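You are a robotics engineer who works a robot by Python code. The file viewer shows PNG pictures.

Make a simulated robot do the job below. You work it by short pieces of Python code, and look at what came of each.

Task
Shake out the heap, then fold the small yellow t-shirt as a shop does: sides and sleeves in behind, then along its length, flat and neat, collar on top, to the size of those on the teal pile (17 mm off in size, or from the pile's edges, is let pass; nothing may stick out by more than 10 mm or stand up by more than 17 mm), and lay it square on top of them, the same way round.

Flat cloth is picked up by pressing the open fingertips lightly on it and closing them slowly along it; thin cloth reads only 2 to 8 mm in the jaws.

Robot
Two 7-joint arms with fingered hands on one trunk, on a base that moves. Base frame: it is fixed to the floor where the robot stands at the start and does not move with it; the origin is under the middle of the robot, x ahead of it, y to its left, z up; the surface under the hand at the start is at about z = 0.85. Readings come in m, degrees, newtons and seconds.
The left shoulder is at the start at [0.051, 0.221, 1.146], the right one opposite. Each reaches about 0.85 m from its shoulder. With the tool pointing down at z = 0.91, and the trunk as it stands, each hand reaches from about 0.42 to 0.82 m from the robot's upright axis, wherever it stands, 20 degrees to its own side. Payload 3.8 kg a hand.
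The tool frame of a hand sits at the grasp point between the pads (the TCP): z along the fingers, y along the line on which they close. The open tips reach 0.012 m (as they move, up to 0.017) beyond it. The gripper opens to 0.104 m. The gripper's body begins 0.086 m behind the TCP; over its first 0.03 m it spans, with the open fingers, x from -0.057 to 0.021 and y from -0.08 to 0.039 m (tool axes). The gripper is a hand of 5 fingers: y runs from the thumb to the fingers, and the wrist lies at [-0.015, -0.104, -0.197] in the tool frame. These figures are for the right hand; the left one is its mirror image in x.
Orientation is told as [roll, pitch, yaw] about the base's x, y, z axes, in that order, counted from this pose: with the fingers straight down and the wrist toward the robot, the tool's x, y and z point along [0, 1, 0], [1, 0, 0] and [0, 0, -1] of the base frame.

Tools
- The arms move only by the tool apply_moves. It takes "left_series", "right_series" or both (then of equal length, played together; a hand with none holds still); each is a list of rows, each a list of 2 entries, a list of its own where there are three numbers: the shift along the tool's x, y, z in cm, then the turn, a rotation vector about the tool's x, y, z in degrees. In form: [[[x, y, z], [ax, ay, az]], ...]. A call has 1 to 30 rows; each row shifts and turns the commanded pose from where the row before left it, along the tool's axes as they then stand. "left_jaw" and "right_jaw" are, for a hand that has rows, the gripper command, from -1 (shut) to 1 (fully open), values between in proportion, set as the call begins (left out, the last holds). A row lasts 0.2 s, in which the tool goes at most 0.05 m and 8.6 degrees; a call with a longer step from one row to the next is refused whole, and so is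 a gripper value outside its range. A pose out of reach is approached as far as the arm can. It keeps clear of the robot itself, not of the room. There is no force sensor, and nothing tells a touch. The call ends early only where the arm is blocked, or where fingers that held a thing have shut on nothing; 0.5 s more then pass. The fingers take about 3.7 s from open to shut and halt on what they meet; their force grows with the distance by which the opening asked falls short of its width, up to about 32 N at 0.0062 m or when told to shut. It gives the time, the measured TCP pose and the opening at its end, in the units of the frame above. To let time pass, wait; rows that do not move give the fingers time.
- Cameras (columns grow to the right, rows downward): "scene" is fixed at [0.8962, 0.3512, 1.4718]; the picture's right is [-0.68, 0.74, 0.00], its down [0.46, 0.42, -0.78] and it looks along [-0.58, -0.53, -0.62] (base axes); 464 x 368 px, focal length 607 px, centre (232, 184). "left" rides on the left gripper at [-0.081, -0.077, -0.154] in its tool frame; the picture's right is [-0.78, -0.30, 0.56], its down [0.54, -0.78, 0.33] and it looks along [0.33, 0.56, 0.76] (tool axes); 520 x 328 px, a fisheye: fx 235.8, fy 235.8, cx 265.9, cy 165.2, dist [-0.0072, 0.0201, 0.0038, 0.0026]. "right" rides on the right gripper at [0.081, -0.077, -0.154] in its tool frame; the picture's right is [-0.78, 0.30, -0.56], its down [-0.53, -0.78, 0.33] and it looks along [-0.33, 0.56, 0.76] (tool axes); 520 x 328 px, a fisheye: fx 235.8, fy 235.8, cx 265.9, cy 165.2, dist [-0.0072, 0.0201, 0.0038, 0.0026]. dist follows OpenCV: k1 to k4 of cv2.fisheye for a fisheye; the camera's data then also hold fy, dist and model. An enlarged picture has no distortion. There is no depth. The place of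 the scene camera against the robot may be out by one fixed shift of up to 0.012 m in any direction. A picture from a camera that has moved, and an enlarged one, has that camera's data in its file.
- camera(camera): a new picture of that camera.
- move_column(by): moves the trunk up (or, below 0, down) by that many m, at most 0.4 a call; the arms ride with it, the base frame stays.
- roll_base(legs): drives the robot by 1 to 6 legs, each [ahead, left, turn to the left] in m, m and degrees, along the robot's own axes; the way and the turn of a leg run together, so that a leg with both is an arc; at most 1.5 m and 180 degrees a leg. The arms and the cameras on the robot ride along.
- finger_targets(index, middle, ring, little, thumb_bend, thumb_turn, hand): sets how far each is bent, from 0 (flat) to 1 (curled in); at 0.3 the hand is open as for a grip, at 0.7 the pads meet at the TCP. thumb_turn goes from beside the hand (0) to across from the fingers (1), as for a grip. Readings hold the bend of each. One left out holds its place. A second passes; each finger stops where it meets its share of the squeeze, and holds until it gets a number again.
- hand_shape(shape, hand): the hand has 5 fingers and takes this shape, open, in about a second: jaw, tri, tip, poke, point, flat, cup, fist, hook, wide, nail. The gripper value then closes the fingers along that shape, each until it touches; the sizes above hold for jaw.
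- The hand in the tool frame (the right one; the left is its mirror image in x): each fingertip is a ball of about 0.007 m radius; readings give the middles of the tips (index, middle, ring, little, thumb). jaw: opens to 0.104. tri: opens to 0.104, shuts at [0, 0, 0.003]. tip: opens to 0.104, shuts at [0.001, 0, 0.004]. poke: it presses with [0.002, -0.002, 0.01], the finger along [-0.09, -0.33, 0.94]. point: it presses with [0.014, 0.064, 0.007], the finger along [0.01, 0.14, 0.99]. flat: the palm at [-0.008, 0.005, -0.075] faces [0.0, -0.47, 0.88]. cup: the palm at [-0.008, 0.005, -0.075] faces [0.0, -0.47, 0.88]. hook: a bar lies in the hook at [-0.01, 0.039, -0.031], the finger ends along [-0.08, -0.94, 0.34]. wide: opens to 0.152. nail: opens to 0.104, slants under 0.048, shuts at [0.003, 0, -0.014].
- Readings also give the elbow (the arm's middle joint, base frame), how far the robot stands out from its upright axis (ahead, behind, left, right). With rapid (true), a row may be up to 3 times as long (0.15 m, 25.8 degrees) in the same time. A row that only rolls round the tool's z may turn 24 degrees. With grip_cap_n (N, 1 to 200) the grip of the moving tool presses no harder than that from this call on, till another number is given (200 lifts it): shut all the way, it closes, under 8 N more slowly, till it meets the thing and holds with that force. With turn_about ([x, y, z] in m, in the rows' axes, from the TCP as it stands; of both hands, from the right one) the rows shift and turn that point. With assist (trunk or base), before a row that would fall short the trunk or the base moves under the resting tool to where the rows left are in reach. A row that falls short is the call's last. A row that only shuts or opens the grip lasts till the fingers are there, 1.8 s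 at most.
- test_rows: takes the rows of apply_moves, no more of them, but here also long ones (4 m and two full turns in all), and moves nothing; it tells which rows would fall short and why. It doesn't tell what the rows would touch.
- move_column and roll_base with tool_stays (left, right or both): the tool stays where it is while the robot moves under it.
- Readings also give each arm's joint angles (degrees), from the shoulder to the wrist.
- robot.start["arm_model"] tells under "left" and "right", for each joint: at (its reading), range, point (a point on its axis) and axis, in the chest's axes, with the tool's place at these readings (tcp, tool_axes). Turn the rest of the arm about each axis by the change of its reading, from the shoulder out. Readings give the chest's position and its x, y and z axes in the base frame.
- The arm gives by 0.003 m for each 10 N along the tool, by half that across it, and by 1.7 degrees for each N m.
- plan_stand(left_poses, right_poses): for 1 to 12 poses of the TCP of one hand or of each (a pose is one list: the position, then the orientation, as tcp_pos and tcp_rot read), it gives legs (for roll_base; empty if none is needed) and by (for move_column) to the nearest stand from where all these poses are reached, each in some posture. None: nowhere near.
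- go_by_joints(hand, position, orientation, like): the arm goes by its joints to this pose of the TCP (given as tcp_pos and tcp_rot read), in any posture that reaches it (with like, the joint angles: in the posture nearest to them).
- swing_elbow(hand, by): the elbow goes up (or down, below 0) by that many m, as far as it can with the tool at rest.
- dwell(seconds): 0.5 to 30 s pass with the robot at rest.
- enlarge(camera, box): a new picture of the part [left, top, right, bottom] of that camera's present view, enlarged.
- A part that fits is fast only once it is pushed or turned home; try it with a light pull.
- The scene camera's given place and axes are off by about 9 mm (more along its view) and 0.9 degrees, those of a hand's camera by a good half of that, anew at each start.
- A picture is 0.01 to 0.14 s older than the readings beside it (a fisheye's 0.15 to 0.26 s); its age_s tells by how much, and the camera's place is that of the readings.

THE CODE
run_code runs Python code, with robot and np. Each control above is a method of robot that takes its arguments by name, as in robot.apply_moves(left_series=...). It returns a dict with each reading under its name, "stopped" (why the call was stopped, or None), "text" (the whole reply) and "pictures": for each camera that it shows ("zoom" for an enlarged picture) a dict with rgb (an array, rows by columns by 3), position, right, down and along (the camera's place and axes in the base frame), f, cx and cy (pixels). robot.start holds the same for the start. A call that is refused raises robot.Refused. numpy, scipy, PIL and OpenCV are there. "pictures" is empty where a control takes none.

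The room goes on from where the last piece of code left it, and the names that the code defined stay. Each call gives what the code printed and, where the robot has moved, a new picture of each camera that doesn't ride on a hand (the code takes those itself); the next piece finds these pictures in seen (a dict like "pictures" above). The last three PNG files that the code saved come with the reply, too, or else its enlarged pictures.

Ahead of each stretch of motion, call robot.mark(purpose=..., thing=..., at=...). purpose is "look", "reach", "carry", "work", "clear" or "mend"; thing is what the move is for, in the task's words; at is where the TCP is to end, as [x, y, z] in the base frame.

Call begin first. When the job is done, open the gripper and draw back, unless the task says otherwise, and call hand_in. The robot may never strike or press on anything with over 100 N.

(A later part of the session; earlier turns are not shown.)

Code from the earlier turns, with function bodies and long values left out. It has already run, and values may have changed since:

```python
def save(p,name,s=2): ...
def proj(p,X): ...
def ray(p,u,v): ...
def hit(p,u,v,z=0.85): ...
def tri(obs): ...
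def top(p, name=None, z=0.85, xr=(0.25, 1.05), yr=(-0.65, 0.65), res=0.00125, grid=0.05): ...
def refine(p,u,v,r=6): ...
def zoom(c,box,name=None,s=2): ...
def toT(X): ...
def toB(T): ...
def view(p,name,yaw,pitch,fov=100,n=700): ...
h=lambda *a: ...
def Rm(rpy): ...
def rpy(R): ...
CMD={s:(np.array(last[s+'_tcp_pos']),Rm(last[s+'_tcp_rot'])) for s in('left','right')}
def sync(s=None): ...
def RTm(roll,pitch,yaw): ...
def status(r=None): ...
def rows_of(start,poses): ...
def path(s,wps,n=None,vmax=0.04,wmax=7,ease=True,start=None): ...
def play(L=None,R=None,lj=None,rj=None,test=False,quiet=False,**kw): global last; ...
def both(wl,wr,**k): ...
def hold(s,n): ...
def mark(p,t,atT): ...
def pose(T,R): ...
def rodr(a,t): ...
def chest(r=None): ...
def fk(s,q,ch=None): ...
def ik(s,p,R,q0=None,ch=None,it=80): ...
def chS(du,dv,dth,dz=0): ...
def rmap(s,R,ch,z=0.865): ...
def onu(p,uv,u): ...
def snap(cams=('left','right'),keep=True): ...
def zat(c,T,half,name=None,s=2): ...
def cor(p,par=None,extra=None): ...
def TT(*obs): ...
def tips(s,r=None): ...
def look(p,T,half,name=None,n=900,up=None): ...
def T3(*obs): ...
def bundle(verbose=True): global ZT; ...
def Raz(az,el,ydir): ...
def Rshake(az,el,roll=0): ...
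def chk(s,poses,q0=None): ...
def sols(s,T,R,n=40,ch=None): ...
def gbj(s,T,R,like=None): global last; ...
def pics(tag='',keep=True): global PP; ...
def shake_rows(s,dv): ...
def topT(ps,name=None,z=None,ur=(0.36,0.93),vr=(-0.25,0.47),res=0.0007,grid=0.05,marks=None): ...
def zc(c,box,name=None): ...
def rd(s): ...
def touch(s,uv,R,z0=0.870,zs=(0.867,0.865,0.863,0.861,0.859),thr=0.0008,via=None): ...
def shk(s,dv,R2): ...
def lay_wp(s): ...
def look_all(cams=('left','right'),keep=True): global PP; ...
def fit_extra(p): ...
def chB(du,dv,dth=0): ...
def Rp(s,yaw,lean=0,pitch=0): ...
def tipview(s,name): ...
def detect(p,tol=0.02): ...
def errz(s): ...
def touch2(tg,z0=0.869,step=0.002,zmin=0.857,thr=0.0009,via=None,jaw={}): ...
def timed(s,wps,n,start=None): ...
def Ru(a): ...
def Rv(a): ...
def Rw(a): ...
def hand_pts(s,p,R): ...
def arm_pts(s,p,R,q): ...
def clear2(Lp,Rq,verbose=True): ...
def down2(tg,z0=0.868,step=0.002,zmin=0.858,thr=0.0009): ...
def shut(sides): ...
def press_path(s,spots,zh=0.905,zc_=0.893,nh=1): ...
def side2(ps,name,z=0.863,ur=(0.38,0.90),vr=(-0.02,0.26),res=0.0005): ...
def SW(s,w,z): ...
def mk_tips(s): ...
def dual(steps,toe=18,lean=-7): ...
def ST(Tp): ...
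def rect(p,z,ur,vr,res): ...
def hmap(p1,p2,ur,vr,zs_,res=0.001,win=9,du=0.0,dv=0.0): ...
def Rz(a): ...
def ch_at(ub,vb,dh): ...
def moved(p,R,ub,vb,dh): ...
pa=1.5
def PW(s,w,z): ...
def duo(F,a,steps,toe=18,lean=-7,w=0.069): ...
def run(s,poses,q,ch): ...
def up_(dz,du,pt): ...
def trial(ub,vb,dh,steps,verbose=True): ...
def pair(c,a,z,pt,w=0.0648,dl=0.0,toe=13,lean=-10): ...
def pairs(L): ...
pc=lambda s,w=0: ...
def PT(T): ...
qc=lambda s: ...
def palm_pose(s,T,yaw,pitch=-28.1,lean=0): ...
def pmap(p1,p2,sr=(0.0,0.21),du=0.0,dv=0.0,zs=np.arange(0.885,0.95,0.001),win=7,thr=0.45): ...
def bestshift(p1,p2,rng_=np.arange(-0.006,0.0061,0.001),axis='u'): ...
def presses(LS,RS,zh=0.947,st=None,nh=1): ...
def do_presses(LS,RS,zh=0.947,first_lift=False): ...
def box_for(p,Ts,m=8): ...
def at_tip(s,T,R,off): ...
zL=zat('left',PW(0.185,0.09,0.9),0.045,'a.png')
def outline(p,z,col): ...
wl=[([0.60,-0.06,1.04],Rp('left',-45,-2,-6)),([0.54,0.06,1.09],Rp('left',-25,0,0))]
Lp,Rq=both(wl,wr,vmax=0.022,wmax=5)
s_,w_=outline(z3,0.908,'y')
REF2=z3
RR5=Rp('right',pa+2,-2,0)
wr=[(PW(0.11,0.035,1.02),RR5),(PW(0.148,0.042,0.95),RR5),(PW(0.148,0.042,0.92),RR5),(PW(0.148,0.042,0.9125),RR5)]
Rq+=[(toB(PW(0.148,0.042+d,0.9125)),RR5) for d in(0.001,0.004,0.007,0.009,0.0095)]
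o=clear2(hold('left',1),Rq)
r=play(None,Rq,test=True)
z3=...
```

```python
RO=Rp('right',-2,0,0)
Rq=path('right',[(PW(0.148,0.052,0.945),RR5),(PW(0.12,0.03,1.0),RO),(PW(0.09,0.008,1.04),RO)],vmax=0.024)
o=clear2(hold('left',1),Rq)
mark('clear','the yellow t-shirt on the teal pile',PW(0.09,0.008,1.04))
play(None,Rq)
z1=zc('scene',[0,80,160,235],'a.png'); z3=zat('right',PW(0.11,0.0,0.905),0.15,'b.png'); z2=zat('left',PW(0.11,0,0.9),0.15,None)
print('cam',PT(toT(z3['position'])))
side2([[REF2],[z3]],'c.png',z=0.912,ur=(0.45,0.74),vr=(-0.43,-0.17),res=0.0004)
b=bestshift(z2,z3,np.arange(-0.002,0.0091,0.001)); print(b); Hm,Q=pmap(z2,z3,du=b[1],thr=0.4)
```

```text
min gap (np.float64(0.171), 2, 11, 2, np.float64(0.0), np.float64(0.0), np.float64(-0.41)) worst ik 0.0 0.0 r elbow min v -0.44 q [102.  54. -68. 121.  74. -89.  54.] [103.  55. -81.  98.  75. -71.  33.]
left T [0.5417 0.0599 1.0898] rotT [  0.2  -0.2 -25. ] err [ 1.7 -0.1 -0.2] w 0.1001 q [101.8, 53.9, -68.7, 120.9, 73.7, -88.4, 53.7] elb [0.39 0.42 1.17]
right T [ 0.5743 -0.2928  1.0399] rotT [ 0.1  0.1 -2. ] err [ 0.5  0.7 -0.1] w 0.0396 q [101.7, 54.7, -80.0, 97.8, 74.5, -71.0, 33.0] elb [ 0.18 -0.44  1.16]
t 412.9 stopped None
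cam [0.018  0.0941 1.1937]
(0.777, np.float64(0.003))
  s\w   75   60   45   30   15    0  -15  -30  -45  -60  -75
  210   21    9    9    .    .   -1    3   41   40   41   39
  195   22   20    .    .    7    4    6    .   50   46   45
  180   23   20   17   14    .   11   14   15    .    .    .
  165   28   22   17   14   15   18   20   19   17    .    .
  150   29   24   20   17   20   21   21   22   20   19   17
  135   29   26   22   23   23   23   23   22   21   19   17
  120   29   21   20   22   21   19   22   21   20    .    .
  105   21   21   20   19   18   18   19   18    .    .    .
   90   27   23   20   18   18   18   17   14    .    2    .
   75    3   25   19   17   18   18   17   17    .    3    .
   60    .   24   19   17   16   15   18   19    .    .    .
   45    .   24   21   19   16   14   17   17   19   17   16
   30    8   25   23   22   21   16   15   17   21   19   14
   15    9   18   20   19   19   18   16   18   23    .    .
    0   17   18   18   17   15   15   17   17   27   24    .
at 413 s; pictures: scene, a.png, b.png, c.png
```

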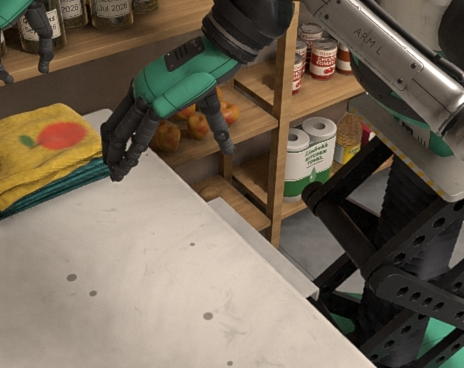

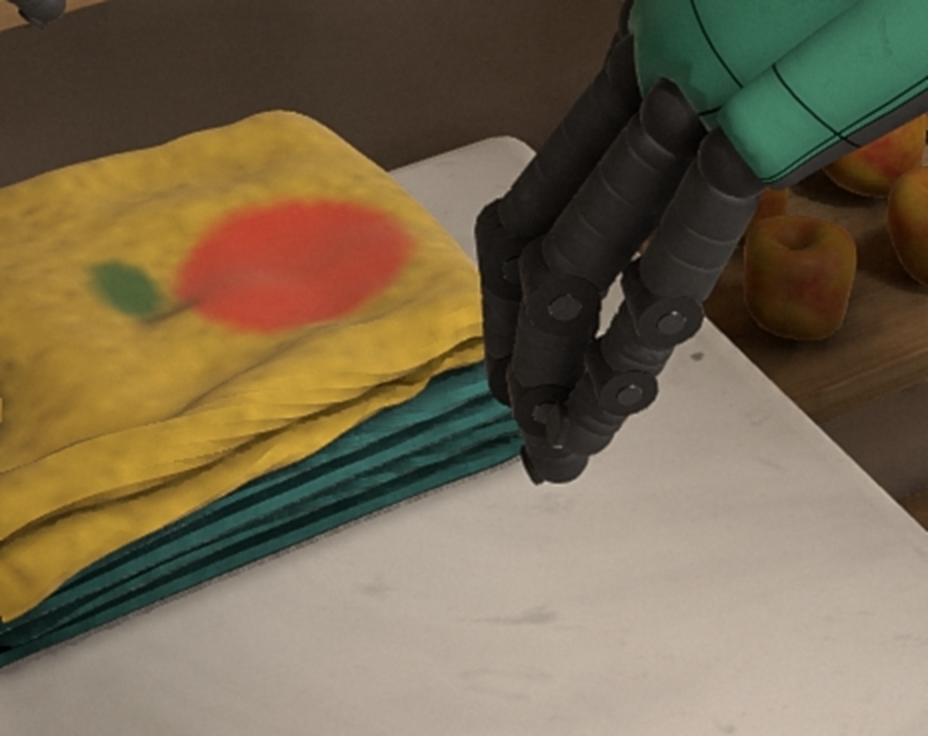

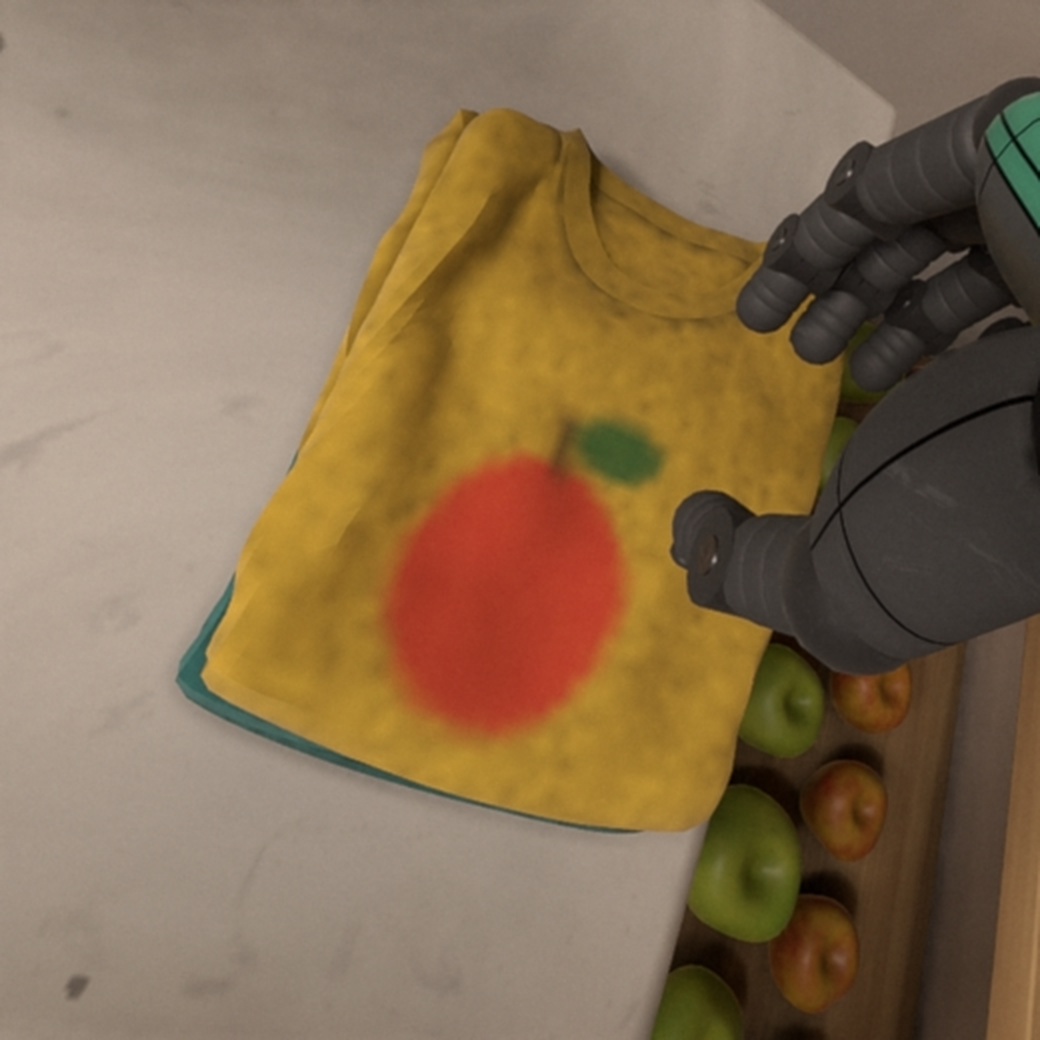

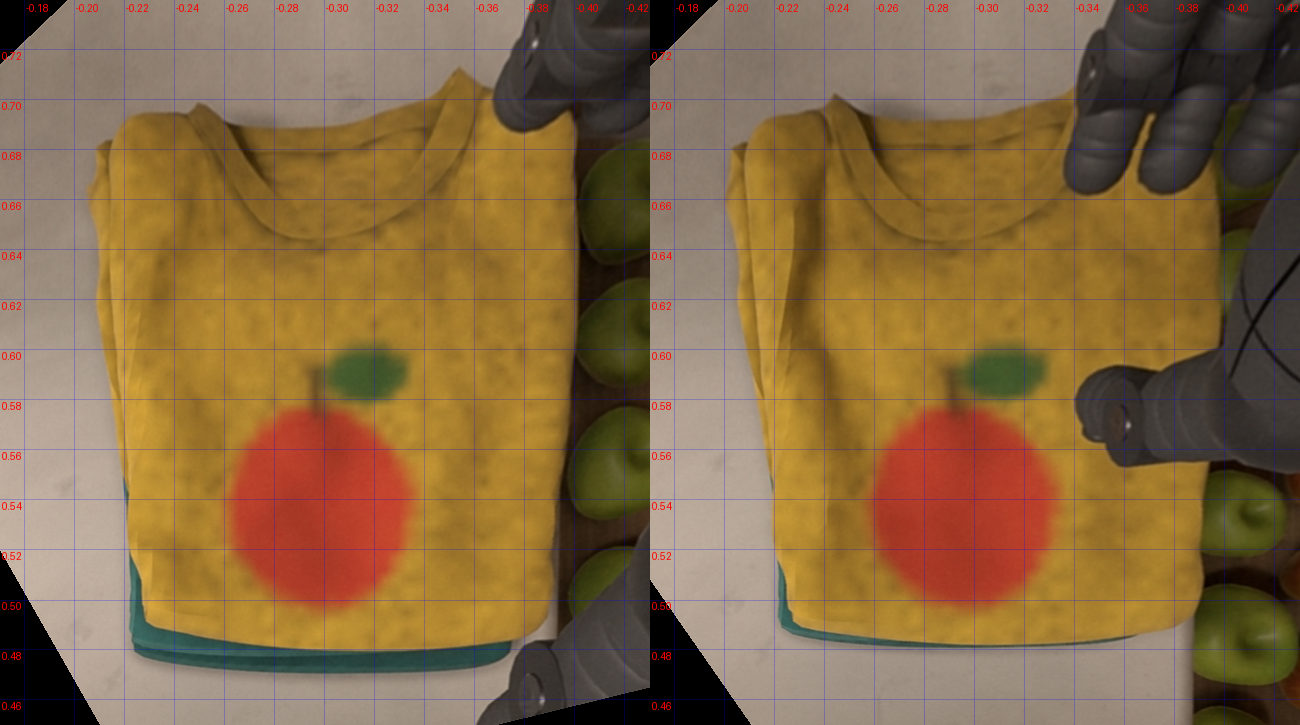

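```python
print('teal left edge now',[PT(toT(hit(cor(z1),*h(*q),0.855)))[:2].tolist() for q in((0,667),(300,545),(500,465))])
for nm,q,zz in(('hem upper corner',(460,110),0.91),('hem low tip',(424,153),0.896),('hem edge',(383,238),0.90),('top edge far',(466,128),0.918),('top edge',(425,205),0.916),('top edge mid',(375,305),0.914)):
    print(nm,PT(toT(hit(cor(z3),*h(*q),zz))))
mark('mend','the hem of the yellow t-shirt, to tuck it under the top half',PW(0.175,0.13,0.903))
last=robot.hand_shape(shape='flat',hand='left')
print(last['left_fingertips'],last['left_bend'],last['left_shape']); status()
P=snap(('scene',),keep=False); save(P['scene'],'a.png')
```

```text
teal left edge now [[0.1934, 0.076], [0.0928, 0.0781], [0.0199, 0.0803]]
hem upper corner [0.2    0.0961 0.91  ]
hem low tip [0.184  0.0991 0.896 ]
hem edge [0.1444 0.0953 0.9   ]
top edge far [0.1895 0.0909 0.918 ]
top edge [0.1555 0.0892 0.916 ]
top edge mid [0.1168 0.0864 0.914 ]
[[-0.0106, 0.0905, -0.0167], [0.0115, 0.1017, -0.0149], [0.0321, 0.0915, -0.0171], [0.0529, 0.0714, -0.0314], [-0.049, 0.0515, -0.0451]] [0.04, 0.03, 0.06, 0.05, 0.32, 0.07] flat
left T [0.5416 0.0596 1.09  ] rotT [  0.2  -0.2 -25.1] err [ 1.6 -0.4  0. ] w 0.0 q [101.8, 53.9, -68.7, 120.9, 73.7, -88.4, 53.7] elb [0.39 0.42 1.17]
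right T [ 0.5742 -0.2929  1.0401] rotT [ 0.1  0.1 -2. ] err [0.4 0.6 0.1] w 0.0396 q [101.7, 54.7, -80.0, 97.8, 74.5, -71.0, 32.9] elb [ 0.18 -0.44  1.16]
t 413.8 stopped None
at 414 s; pictures: scene, a.png
```

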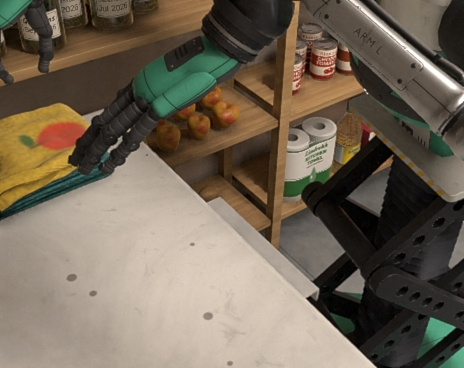

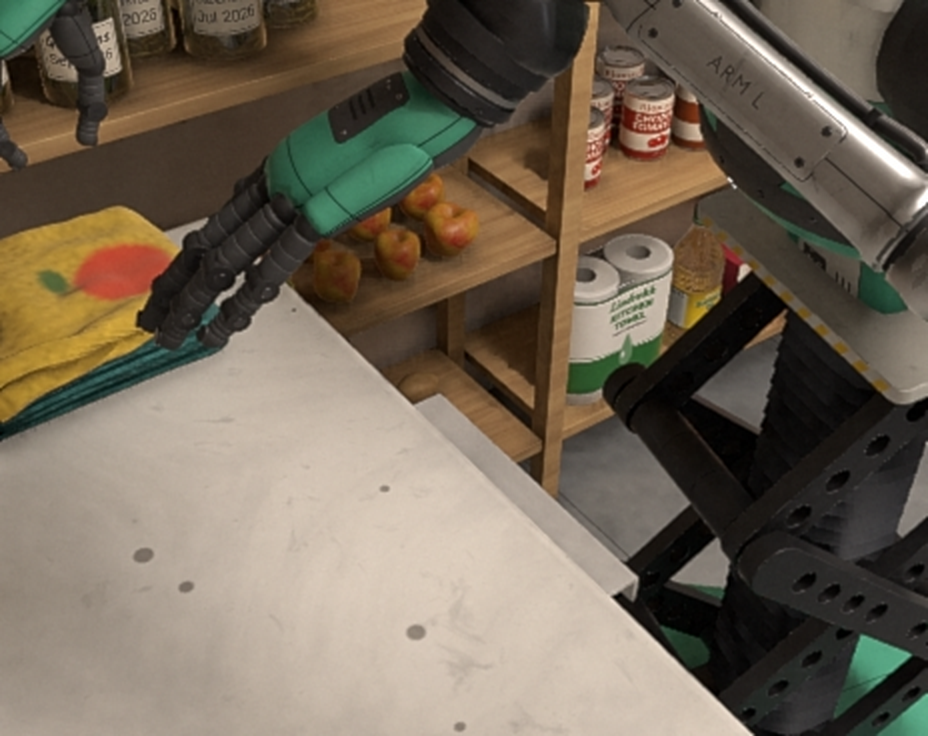

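```python
FT=np.array(last['left_fingertips'])
for yaw,pt,ln in((-66,-16,2),(-70,-12,2),(-66,-22,2),(-75,-16,2)):
    R_=Rp('left',yaw,ln,pt)
    wl=[at_tip('left',PW(0.186,0.19,0.97),R_,FT[1]),at_tip('left',PW(0.186,0.135,0.912),R_,FT[1]),at_tip('left',PW(0.186,0.116,0.9035),R_,FT[1]),at_tip('left',PW(0.186,0.083,0.9035),R_,FT[1])]
    Lp=path('left',wl,vmax=0.025); q=np.array(last['left_joint angles']); wst=0; Q_=[]
    for p,R in Lp: q,e=ik('left',p,R,q); wst=max(wst,e); Q_.append(q)
    p,R=Lp[-1]
    print(yaw,pt,len(Lp),round(wst,4),np.round(q),'min|q6|',np.abs(np.array(Q_)[:,5]).min().round(),'elb',np.round(toT(fk('left',q)[2][3]),2),'wrist',np.round(toT(p+R@np.array([0.015,-0.104,-0.197])),3),'cam',np.round(toT(p+R@np.array([-0.081,-0.077,-0.154])),3))
    print('    tips',[PT(toT(p+R@t)).tolist() for t in FT])
    print('    tip path',[PT(toT(p+R@FT[1])).round(3).tolist() for p,R in Lp[::2]])
```

```text
-66 -16 18 0.0001 [ 76.  29. -81.  86.  63. -34.   7.] min|q6| 33.0 elb [0.42 0.31 1.05] wrist [0.564 0.009 1.022] cam [ 0.494 -0.064  0.985]
    tips [[0.1613, 0.0847, 0.9014], [0.186, 0.083, 0.9035], [0.2009, 0.1007, 0.9035], [0.2107, 0.1301, 0.9124], [0.1077, 0.1112, 0.9166]]
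    tip path [[0.164, 0.324, 1.101], [0.177, 0.304, 1.078], [0.189, 0.275, 1.048], [0.194, 0.245, 1.019], [0.192, 0.214, 0.991], [0.187, 0.184, 0.962], [0.186, 0.155, 0.928], [0.186, 0.12, 0.904], [0.186, 0.089, 0.904]]
-70 -12 17 0.0001 [ 78.  28. -79.  82.  74. -39.  -5.] min|q6| 39.0 elb [0.43 0.3  1.06] wrist [0.583 0.008 1.039] cam [ 0.507 -0.058  0.999]
    tips [[0.1615, 0.0866, 0.9022], [0.186, 0.083, 0.9035], [0.2021, 0.0995, 0.9042], [0.2141, 0.1276, 0.9147], [0.1102, 0.1156, 0.9205]]
    tip path [[0.165, 0.323, 1.1], [0.18, 0.301, 1.076], [0.192, 0.269, 1.044], [0.196, 0.237, 1.013], [0.191, 0.204, 0.983], [0.187, 0.174, 0.949], [0.186, 0.142, 0.917], [0.186, 0.103, 0.904], [0.186, 0.083, 0.904]]
-66 -22 18 0.0002 [ 73.  30. -81.  86.  59. -26.   8.] min|q6| 25.0 elb [0.42 0.31 1.04] wrist [0.56  0.019 0.995] cam [ 0.491 -0.058  0.962]
    tips [[0.1614, 0.0845, 0.9003], [0.186, 0.083, 0.9035], [0.2009, 0.1006, 0.9024], [0.2104, 0.1308, 0.9088], [0.1073, 0.1122, 0.9107]]
    tip path [[0.164, 0.324, 1.101], [0.178, 0.304, 1.079], [0.19, 0.276, 1.049], [0.195, 0.246, 1.021], [0.193, 0.216, 0.993], [0.186, 0.186, 0.965], [0.187, 0.157, 0.93], [0.186, 0.121, 0.904], [0.186, 0.089, 0.904]]
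-75 -16 18 0.0001 [ 75.  28. -77.  78.  85. -36. -21.] min|q6| 36.0 elb [0.42 0.3  1.05] wrist [0.601 0.023 1.022] cam [ 0.52  -0.039  0.985]
    tips [[0.1619, 0.0886, 0.9014], [0.186, 0.083, 0.9035], [0.2035, 0.0981, 0.9035], [0.2177, 0.1257, 0.9124], [0.1131, 0.1231, 0.9166]]
    tip path [[0.165, 0.324, 1.101], [0.18, 0.304, 1.079], [0.194, 0.274, 1.049], [0.198, 0.244, 1.02], [0.195, 0.213, 0.992], [0.187, 0.185, 0.963], [0.186, 0.156, 0.929], [0.186, 0.12, 0.904], [0.186, 0.089, 0.904]]
at 414 s; pictures: none, as the robot has not moved
```

```python
RL6=Rp('left',-66,-3,-16)
wl=[at_tip('left',PW(0.185,0.19,0.965),RL6,FT[1]),at_tip('left',PW(0.185,0.137,0.911),RL6,FT[1]),at_tip('left',PW(0.185,0.116,0.9038),RL6,FT[1])]
Lp=path('left',wl,vmax=0.028)
for f in (0.15,0.38,0.62,0.84,0.96,1.0):
    T_,R_=at_tip('left',PW(0.185,0.116-0.033*f,0.9038),RL6,FT[1]); Lp.append((toB(T_),R_))
print(len(Lp)); o=clear2(Lp,hold('right',1)); r=play(Lp,None,test=True)
if 'every row' in r['text']:
    mark('mend','the hem of the yellow t-shirt, tucked under the top half',T_)
    play(Lp,None)
    print([PT(toT(t)).tolist() for t in tips('left')])
    z1=zc('scene',[0,80,160,235],'a.png'); z2=zat('left',PW(0.16,0.08,0.905),0.07,'b.png'); z3=zat('right',PW(0.14,0.06,0.905),0.10,'c.png')
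```

```text
20
min gap (np.float64(0.154), 2, 0, 19, np.float64(0.0), np.float64(0.0), np.float64(-0.44)) worst ik 0.0 0.0 r elbow min v -0.44 q [ 76.  29. -79.  83.  74. -34.  -1.] [102.  55. -80.  98.  74. -71.  33.]
every row is in reach
left fingertips at the last pose, as now bent (base frame): [[0.592, -0.329, 0.904], [0.616, -0.336, 0.904], [0.634, -0.321, 0.902], [0.65, -0.294, 0.91], [0.547, -0.294, 0.923]]
left T [ 0.6181 -0.1355  0.8617] rotT [ -3.  -15.9 -65.9] err [ 0.7 -0.2 -0.3] w 0.0 q [75.3, 28.9, -78.7, 83.0, 73.8, -34.5, -0.7] elb [0.42 0.3  1.05]
right T [ 0.5742 -0.2929  1.04  ] rotT [ 0.1  0.1 -2. ] err [0.4 0.6 0. ] w 0.0396 q [101.9, 54.7, -79.9, 97.8, 74.5, -71.1, 32.9] elb [ 0.18 -0.44  1.16]
t 418.1 stopped None
[[0.1613, 0.0811, 0.913], [0.1864, 0.0799, 0.9091], [0.2029, 0.0956, 0.9097], [0.2136, 0.1273, 0.911], [0.1202, 0.1123, 0.9244]]
at 418 s; pictures: scene, a.png, b.png, c.png
```

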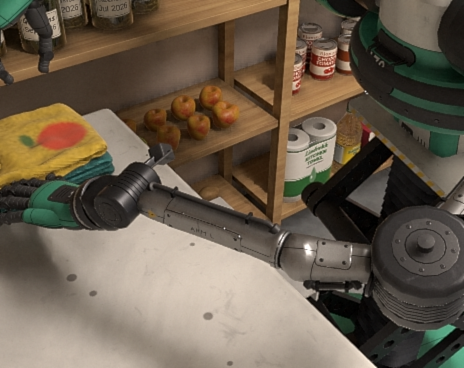

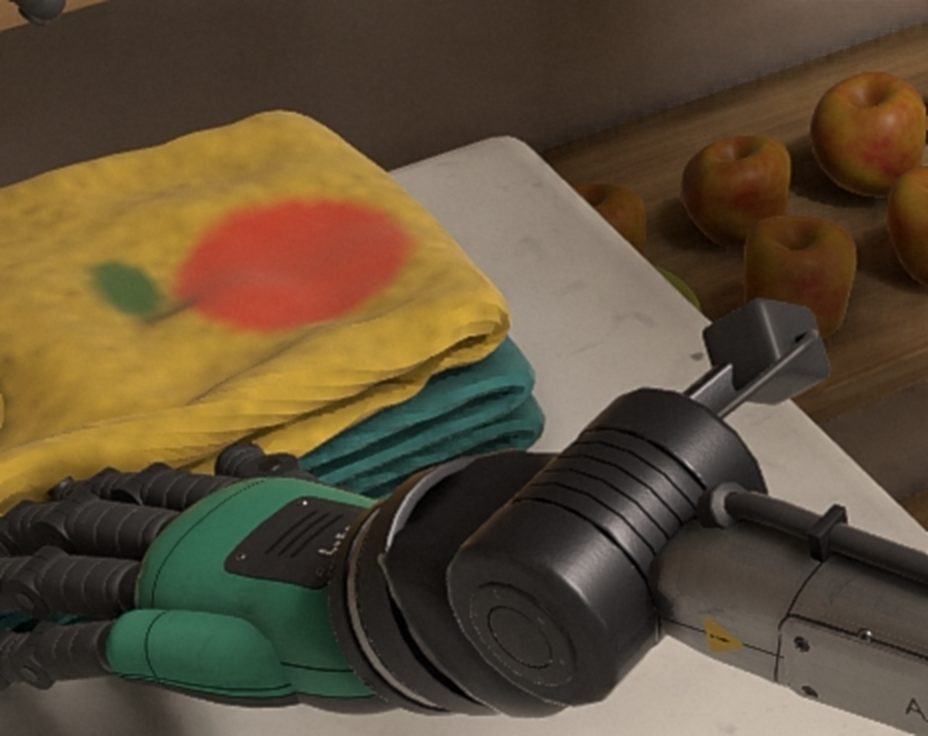

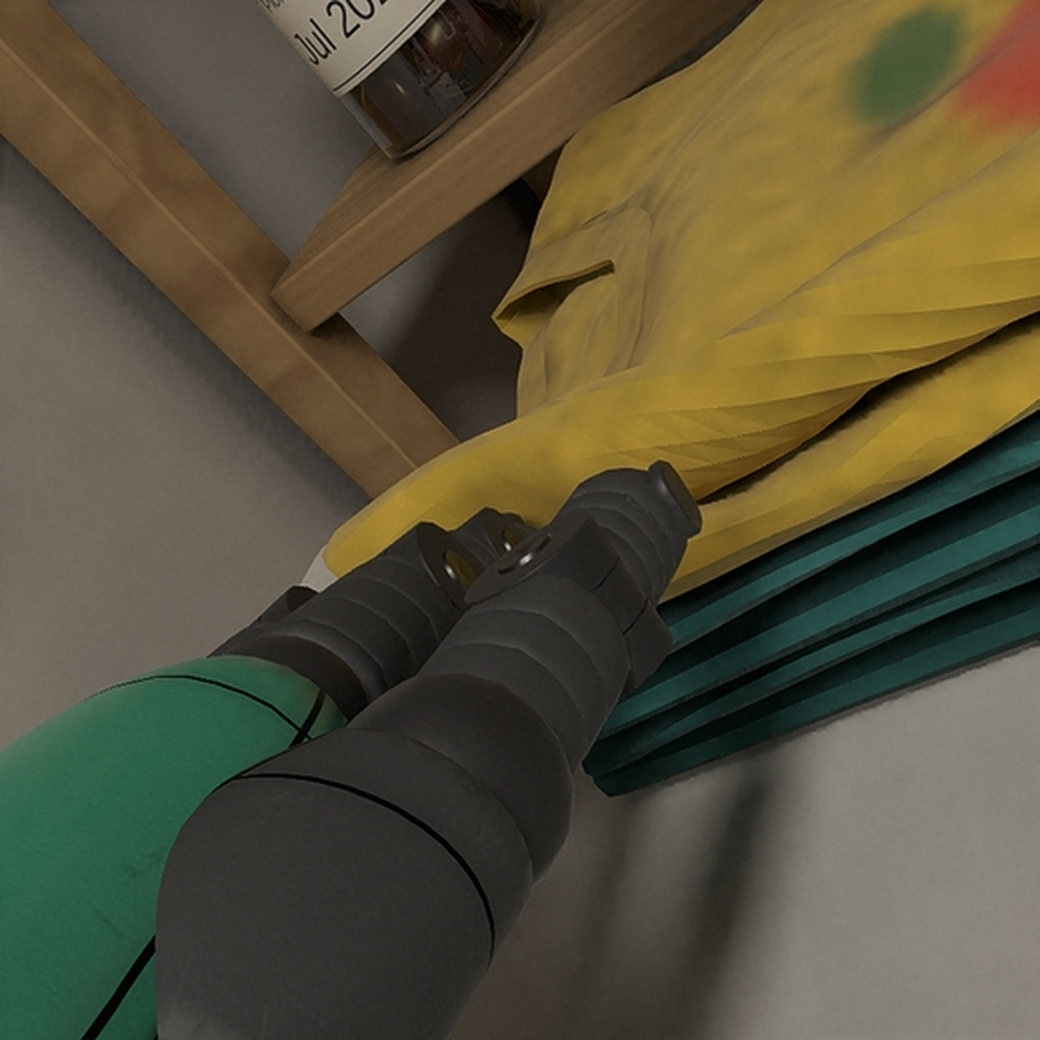

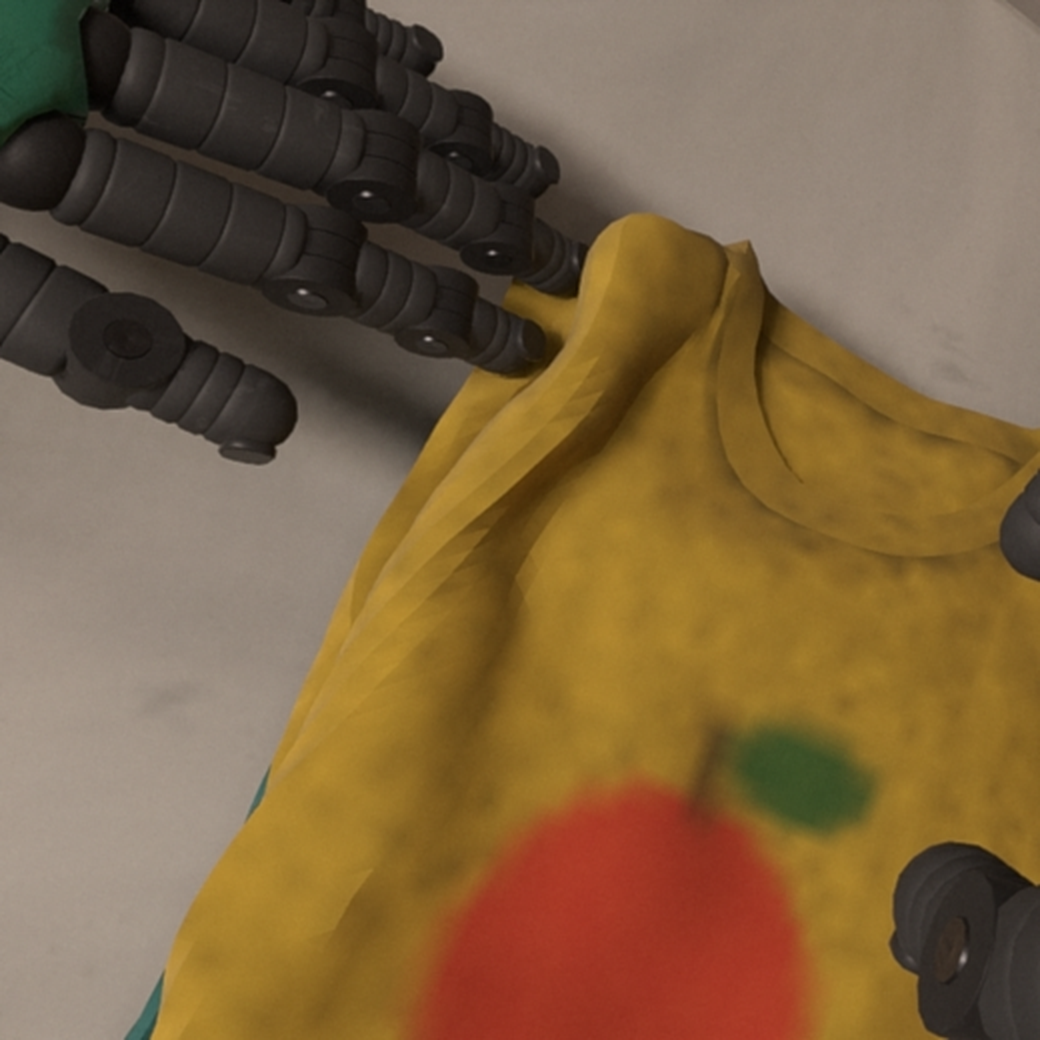

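```python
FT=np.array(last['left_fingertips']); print(FT,last['left_bend'])
RL7=Rp('left',-67,7,-16)
T_,_=at_tip('left',PW(0.186,0.083,0.9025),RL7,FT[1]); print([PT(toT(toB(T_)+RL7@t)).tolist() for t in FT])
print('pile edge',[PT(toT(hit(cor(z2),*h(*q),0.856)))[:2].tolist() for q in((612,796),(1030,648))])
print('hem tip now',[PT(toT(hit(cor(z3),*h(*q),0.897)))[:2].tolist() for q in((510,285),(465,385),(400,490),(360,560))])
```

```text
[[-0.0124  0.0968 -0.0251]
 [ 0.0107  0.1061 -0.0196]
 [ 0.0318  0.0984 -0.0236]
 [ 0.0534  0.0746 -0.0329]
 [-0.0395  0.057  -0.047 ]] [0.0, 0.0, 0.0, 0.02, 0.7, 0.0]
[[0.1605, 0.0833, 0.9025], [0.186, 0.083, 0.9025], [0.2017, 0.0991, 0.9067], [0.211, 0.1308, 0.9115], [0.1171, 0.1128, 0.9092]]
pile edge [[0.1937, 0.0728], [0.1033, 0.0755]]
hem tip now [[0.1863, 0.0932], [0.1589, 0.0903], [0.1309, 0.0904], [0.1141, 0.0899]]
at 418 s; pictures: none, as the robot has not moved
```

```python
RLm=Rp('left',-66.5,2,-16)
seq=[(0.085,0.9105,RL6),(0.095,0.911,RL6),(0.106,0.909,RLm),(0.113,0.903,RL7),(0.112,0.8985,RL7),(0.105,0.898,RL7),(0.098,0.8995,RL7),(0.092,0.9025,RL7),(0.086,0.9035,RL7),(0.083,0.9035,RL7)]
Lp=[]
for w,z,R_ in seq:
    T_,_=at_tip('left',PW(0.186,w,z),R_,FT[1]); Lp.append((toB(T_),R_))
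mark('mend','the hem of the yellow t-shirt, tucked under the top half',T_)
play(Lp,None)
print([PT(toT(t)).tolist() for t in tips('left')])
z3=zat('right',PW(0.14,0.06,0.905),0.10,'a.png')
wl=[at_tip('left',PW(0.186,0.10,0.908),RL7,FT[1]),at_tip('left',PW(0.186,0.135,0.918),RL7,FT[1]),at_tip('left',PW(0.20,0.17,0.96),Rp('left',-62,2,-10),FT[1])]
Lp=path('left',wl,vmax=0.02)
mark('clear','the yellow t-shirt on the teal pile',wl[-1][0])
play(Lp,None)
z2=zat('left',PW(0.12,0.03,0.905),0.13,'b.png'); z3=zat('right',PW(0.11,0.0,0.905),0.15,'c.png')
```

```text
left T [ 0.6237 -0.1309  0.854 ] rotT [  6.8 -16.1 -67. ] err [ 1.1 -0.3 -0.3] w 0.0 q [75.0, 29.6, -80.8, 87.4, 55.1, -34.4, 10.5] elb [0.42 0.31 1.04]
right T [ 0.5742 -0.2929  1.04  ] rotT [ 0.1  0.1 -2. ] err [0.4 0.6 0. ] w 0.0396 q [101.8, 54.7, -79.9, 97.8, 74.5, -71.1, 32.9] elb [ 0.18 -0.44  1.16]
t 420.4 stopped None
[[0.1617, 0.0831, 0.9034], [0.1872, 0.0828, 0.9033], [0.2028, 0.0988, 0.9074], [0.2122, 0.1306, 0.9121], [0.1183, 0.1127, 0.9102]]
left T [ 0.6241 -0.0441  0.9218] rotT [  2.  -10.  -62.3] err [ 0.8  0.1 -0.1] w 0.0 q [82.5, 43.3, -77.8, 98.1, 71.7, -46.2, 7.1] elb [0.41 0.37 1.09]
right T [ 0.5742 -0.2929  1.04  ] rotT [ 0.1  0.1 -2. ] err [0.4 0.6 0. ] w 0.0396 q [102.0, 54.7, -79.8, 97.8, 74.6, -71.3, 32.9] elb [ 0.18 -0.44  1.16]
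t 422.6 stopped None
at 423 s; pictures: scene, a.png, b.png, c.png
```

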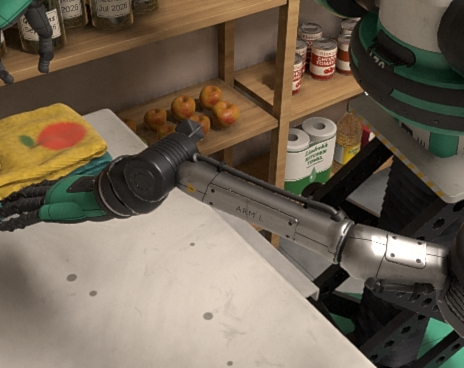

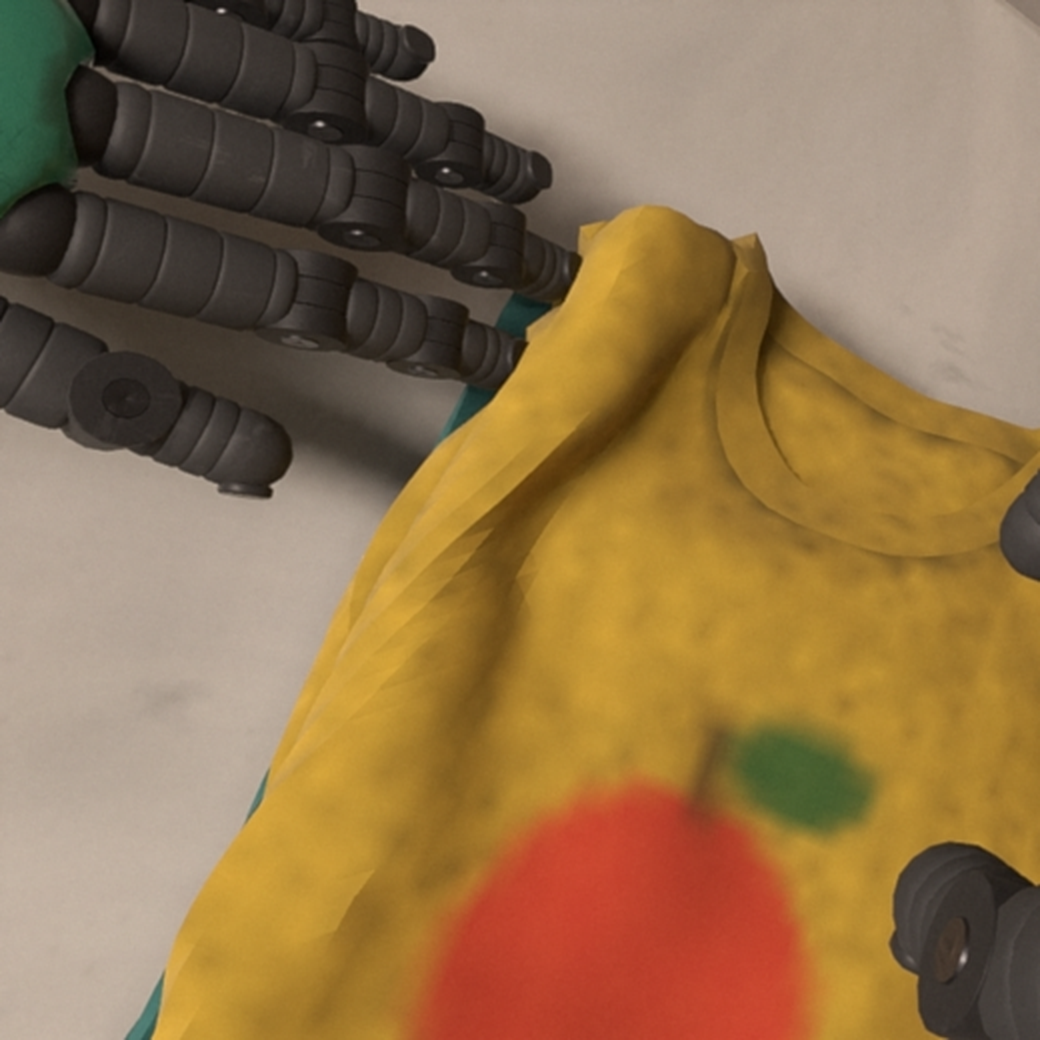

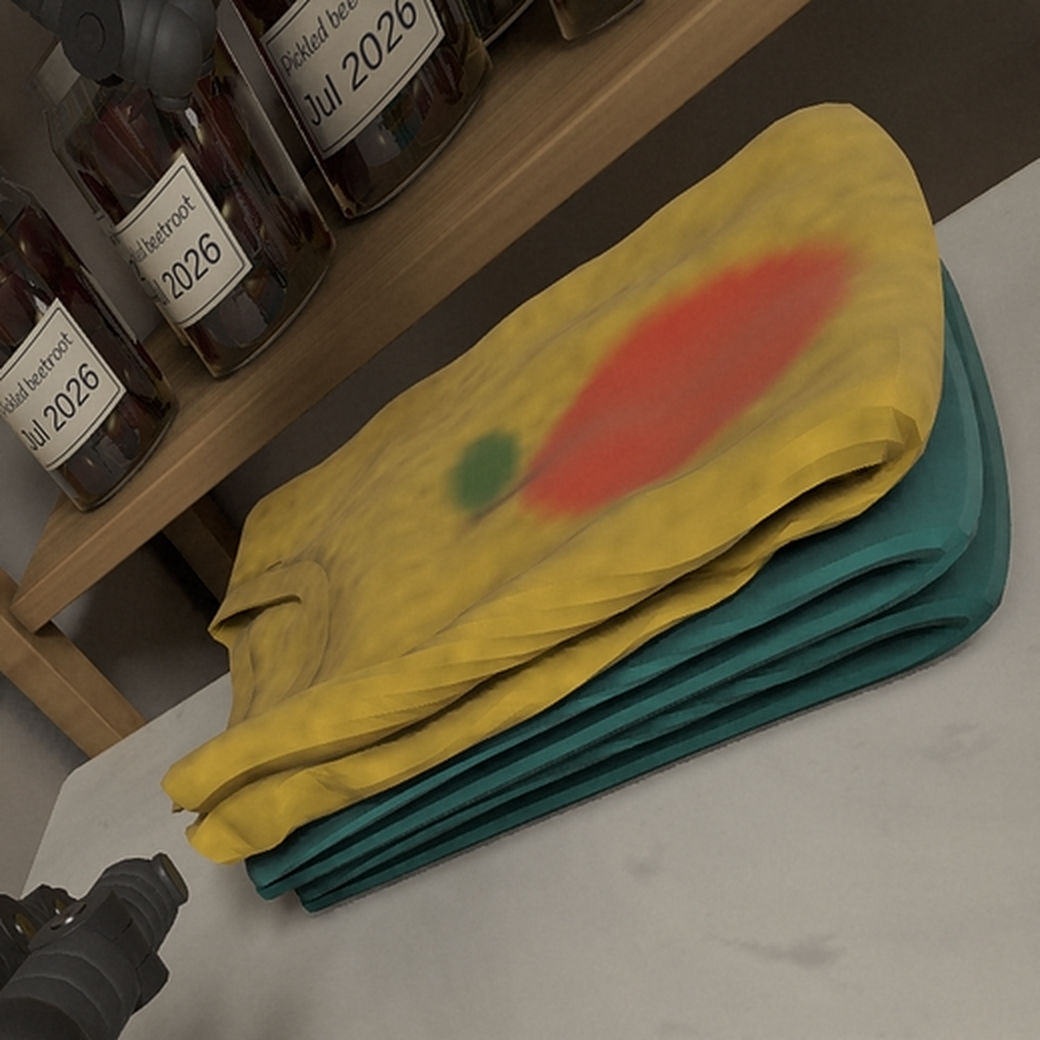

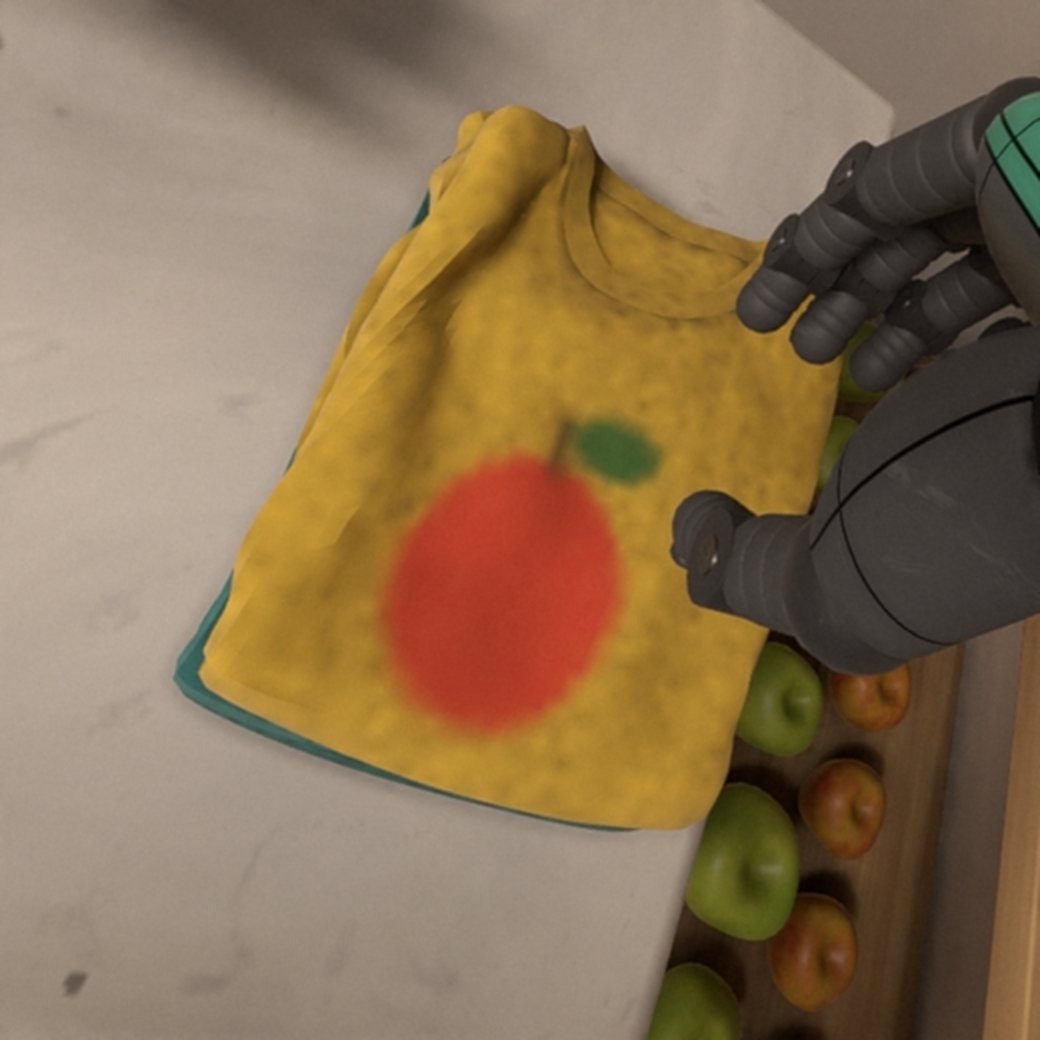

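```python
for nm,q,zz in(('hem corner',(462,122),0.91),('hem',(431,180),0.91),('hem edge',(385,255),0.90),('hem edge',(348,325),0.90),('teal edge',(418,213),0.889),('top edge far',(478,130),0.925),('top edge',(440,195),0.922),('top edge mid',(380,295),0.916),('top edge near',(300,450),0.914),('right edge',(838,400),0.915),('right edge',(815,500),0.914),('right edge',(745,700),0.912)):
    print(nm,PT(toT(hit(cor(z3),*h(*q),zz))))
b=bestshift(z2,z3,np.arange(-0.002,0.0091,0.001)); print(b); Hm,Q=pmap(z2,z3,du=b[1],thr=0.4,win=5)
print('leaf',TT((z2,485,470),(z3,616,451)),'stem',TT((z2,468,525),(z3,568,422)),'collar L',TT((z2,173,812),(z3,584,126)))
# heights of the ridge's silhouette in the left camera, taken in upright planes
def on_w(p,q,w):
    a=PT(toT(hit(cor(p),*h(*q),0.90))); c=PT(toT(cor(p)['position'])); t=(w-c[1])/(a[1]-c[1]); return np.round(c+t*(a-c),4)
for q in((180,760),(240,727),(330,680),(420,650),(520,578),(620,515),(760,465),(880,408)):
    print(q,[on_w(z2,q,w)[[0,2]].tolist() for w in(0.06,0.07)])
print('teal top edge',[on_w(z2,q,0.086)[[0,2]].tolist() for q in((300,835),(450,765),(640,660))],'table',[on_w(z2,q,0.074)[[0,2]].tolist() for q in((312,911),(600,800))])
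```

```text
hem corner [0.1956 0.0931 0.91  ]
hem [0.168  0.0917 0.91  ]
hem edge [0.1388 0.0917 0.9   ]
hem edge [0.1113 0.0901 0.9   ]
teal edge [0.1639 0.0898 0.889 ]
top edge far [0.1869 0.0869 0.925 ]
top edge [0.1584 0.0866 0.922 ]
top edge mid [0.1196 0.0865 0.916 ]
top edge near [0.068  0.0834 0.914 ]
right edge [ 0.1653 -0.0964  0.915 ]
right edge [ 0.1205 -0.0965  0.914 ]
right edge [ 0.044  -0.0871  0.912 ]
(0.576, np.float64(0.002))
  s\w   75   60   45   30   15    0  -15  -30  -45  -60  -75
  210    .    .    2    2    .   10   10   -1   52   42    0
  195   10   17   25    .   47   11   14   14   15    .    .
  180   17   16   17    .   17   15   34    5    .   42   19
  165   15   14   14   21   56   54   30   28   39    .   57
  150   14   13   11   22   27   31   30   32   21   29   29
  135   14   13   30   31   32   33   33   33   32   31   30
  120   38   37   38   30   31   32   32   32   47    .   29
  105    9    7    6   27   27   27   30   30    .    .    .
   90    9   31    .   27   27   26   26   15   24    .    .
   75   11   30   50   26   27   26   26   50    .    6    .
   60   34   33    .   25   55    .   27   30    .    .   28
   45   32   36   21   26   43   57   28   30   29   28   29
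   30    1   31   29   28   26   27   26   29   29   28   29
   15   -1   23   30   29   26   25   27   27   28    0    .
    0    .   23   22   21   39   28   24   23   21   21    .
leaf (array([ 0.5878, -0.3088,  0.9159]), [0.0013, 0.0013]) stem (array([ 0.5913, -0.2888,  0.9141]), [0.0002, 0.0002]) collar L (array([ 0.7086, -0.2464,  0.9043]), [0.0013, 0.0013])
(180, 760) [[0.2012, 0.9236], [0.1939, 0.9289]]
(240, 727) [[0.1768, 0.9226], [0.1704, 0.9279]]
(330, 680) [[0.1446, 0.9207], [0.1395, 0.9261]]
(420, 650) [[0.1188, 0.9146], [0.1148, 0.9202]]
(520, 578) [[0.0884, 0.9179], [0.0855, 0.9234]]
(620, 515) [[0.0632, 0.9187], [0.0613, 0.9242]]
(760, 465) [[0.0351, 0.912], [0.0343, 0.9177]]
(880, 408) [[0.0131, 0.9096], [0.0132, 0.9154]]
teal top edge [[0.169, 0.8961], [0.1185, 0.8952], [0.0665, 0.8983]] table [[0.194, 0.8568], [0.0938, 0.853]]
at 423 s; pictures: none, as the robot has not moved
```

```python
RL8=Rp('left',-67,6,-14)
wl=[at_tip('left',PW(0.185,0.10,0.962),RL8,FT[1]),at_tip('left',PW(0.181,0.064,0.944),RL8,FT[1]),at_tip('left',PW(0.181,0.063,0.928),RL8,FT[1])]
Lp=path('left',wl,vmax=0.024)
for w,z in((0.064,0.923),(0.067,0.9205),(0.070,0.9195),(0.072,0.9195),(0.072,0.9195),(0.073,0.928),(0.076,0.945)):
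    T_,_=at_tip('left',PW(0.181,w,z),RL8,FT[1]); Lp.append((toB(T_),RL8))
wl2=[at_tip('left',PW(0.19,0.12,0.97),Rp('left',-64,3,-11),FT[1]),at_tip('left',PW(0.21,0.17,0.985),Rp('left',-60,2,-6),FT[1])]
Lp+=path('left',wl2,vmax=0.028,start=Lp[-1])
print(len(Lp)); o=clear2(Lp,hold('right',1)); r=play(Lp,None,test=True)
print('least tip gap to the right hand',min(np.linalg.norm(p+R@t-q) for p,R in Lp for t in FT for q in tips('right')).round(3))
if 'every row' in r['text']:
    mark('work','the left shoulder of the yellow t-shirt, smoothed flat',at_tip('left',PW(0.181,0.072,0.9195),RL8,FT[1])[0])
    play(Lp,None)
    z2=zat('left',PW(0.12,0.03,0.905),0.13,'b.png'); z3=zat('right',PW(0.11,0.0,0.905),0.15,'c.png')
    b=bestshift(z2,z3,np.arange(-0.002,0.0091,0.001)); print(b); Hm,Q=pmap(z2,z3,du=b[1],thr=0.45,win=6)
```

```text
21
min gap (np.float64(0.117), 2, 0, 5, np.float64(0.0), np.float64(0.0), np.float64(-0.44)) worst ik 0.0 0.0 r elbow min v -0.44 q [ 87.  41. -77.  96.  74. -54.   9.] [102.  55. -80.  98.  74. -71.  33.]
every row is in reach
left fingertips at the last pose, as now bent (base frame): [[0.63, -0.252, 0.989], [0.655, -0.253, 0.985], [0.672, -0.239, 0.989], [0.684, -0.208, 0.996], [0.589, -0.222, 1.005]]
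least tip gap to the right hand 0.109
left T [ 0.6301 -0.0434  0.9545] rotT [  2.1  -6.2 -60.2] err [1.  0.4 0.4] w 0.0 q [86.4, 40.6, -76.0, 95.5, 73.7, -54.5, 8.6] elb [0.42 0.36 1.1 ]
right T [ 0.5742 -0.2929  1.04  ] rotT [ 0.1  0.1 -2. ] err [0.4 0.6 0. ] w 0.0396 q [101.9, 54.7, -79.9, 97.8, 74.5, -71.2, 32.9] elb [ 0.18 -0.44  1.16]
t 427.2 stopped None
(0.682, np.float64(0.001))
  s\w   75   60   45   30   15    0  -15  -30  -45  -60  -75
  210    .   32   21    .    .   10   13   12   13   41    .
  195    .    1    1    .   13   12   15    .   44    .    .
  180    .    0   -1    .   17   17    .    .    .   46   14
  165    .   -2   -3   22   24   26   29   28    .    .    .
  150    5   29    .   24   29   30   30   31   30   29   28
  135   32   30   29   31   32   32   33   32   31   30   29
  120    .   28   27   29   30   31   31   31    .    .    .
  105   24   28   26   27   26   26   29   29    .    .    .
   90   34   29   27   26   26   25   25    .    .    .    .
   75   23   31   26   25   26   25   25    .    .    .    .
   60    .   -1    .   25    .    .   26   29    .    .   27
   45    .   31   15   26   24    5   27   28   28   27   28
   30   24   31   29   28   26   25   26   28   28   27   27
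   15   14   22   29   27   26   24   26   26   25   22   26
    0    .   19   20   19   16   40   31   24   21   21    .
at 427 s; pictures: scene, b.png, c.png
```

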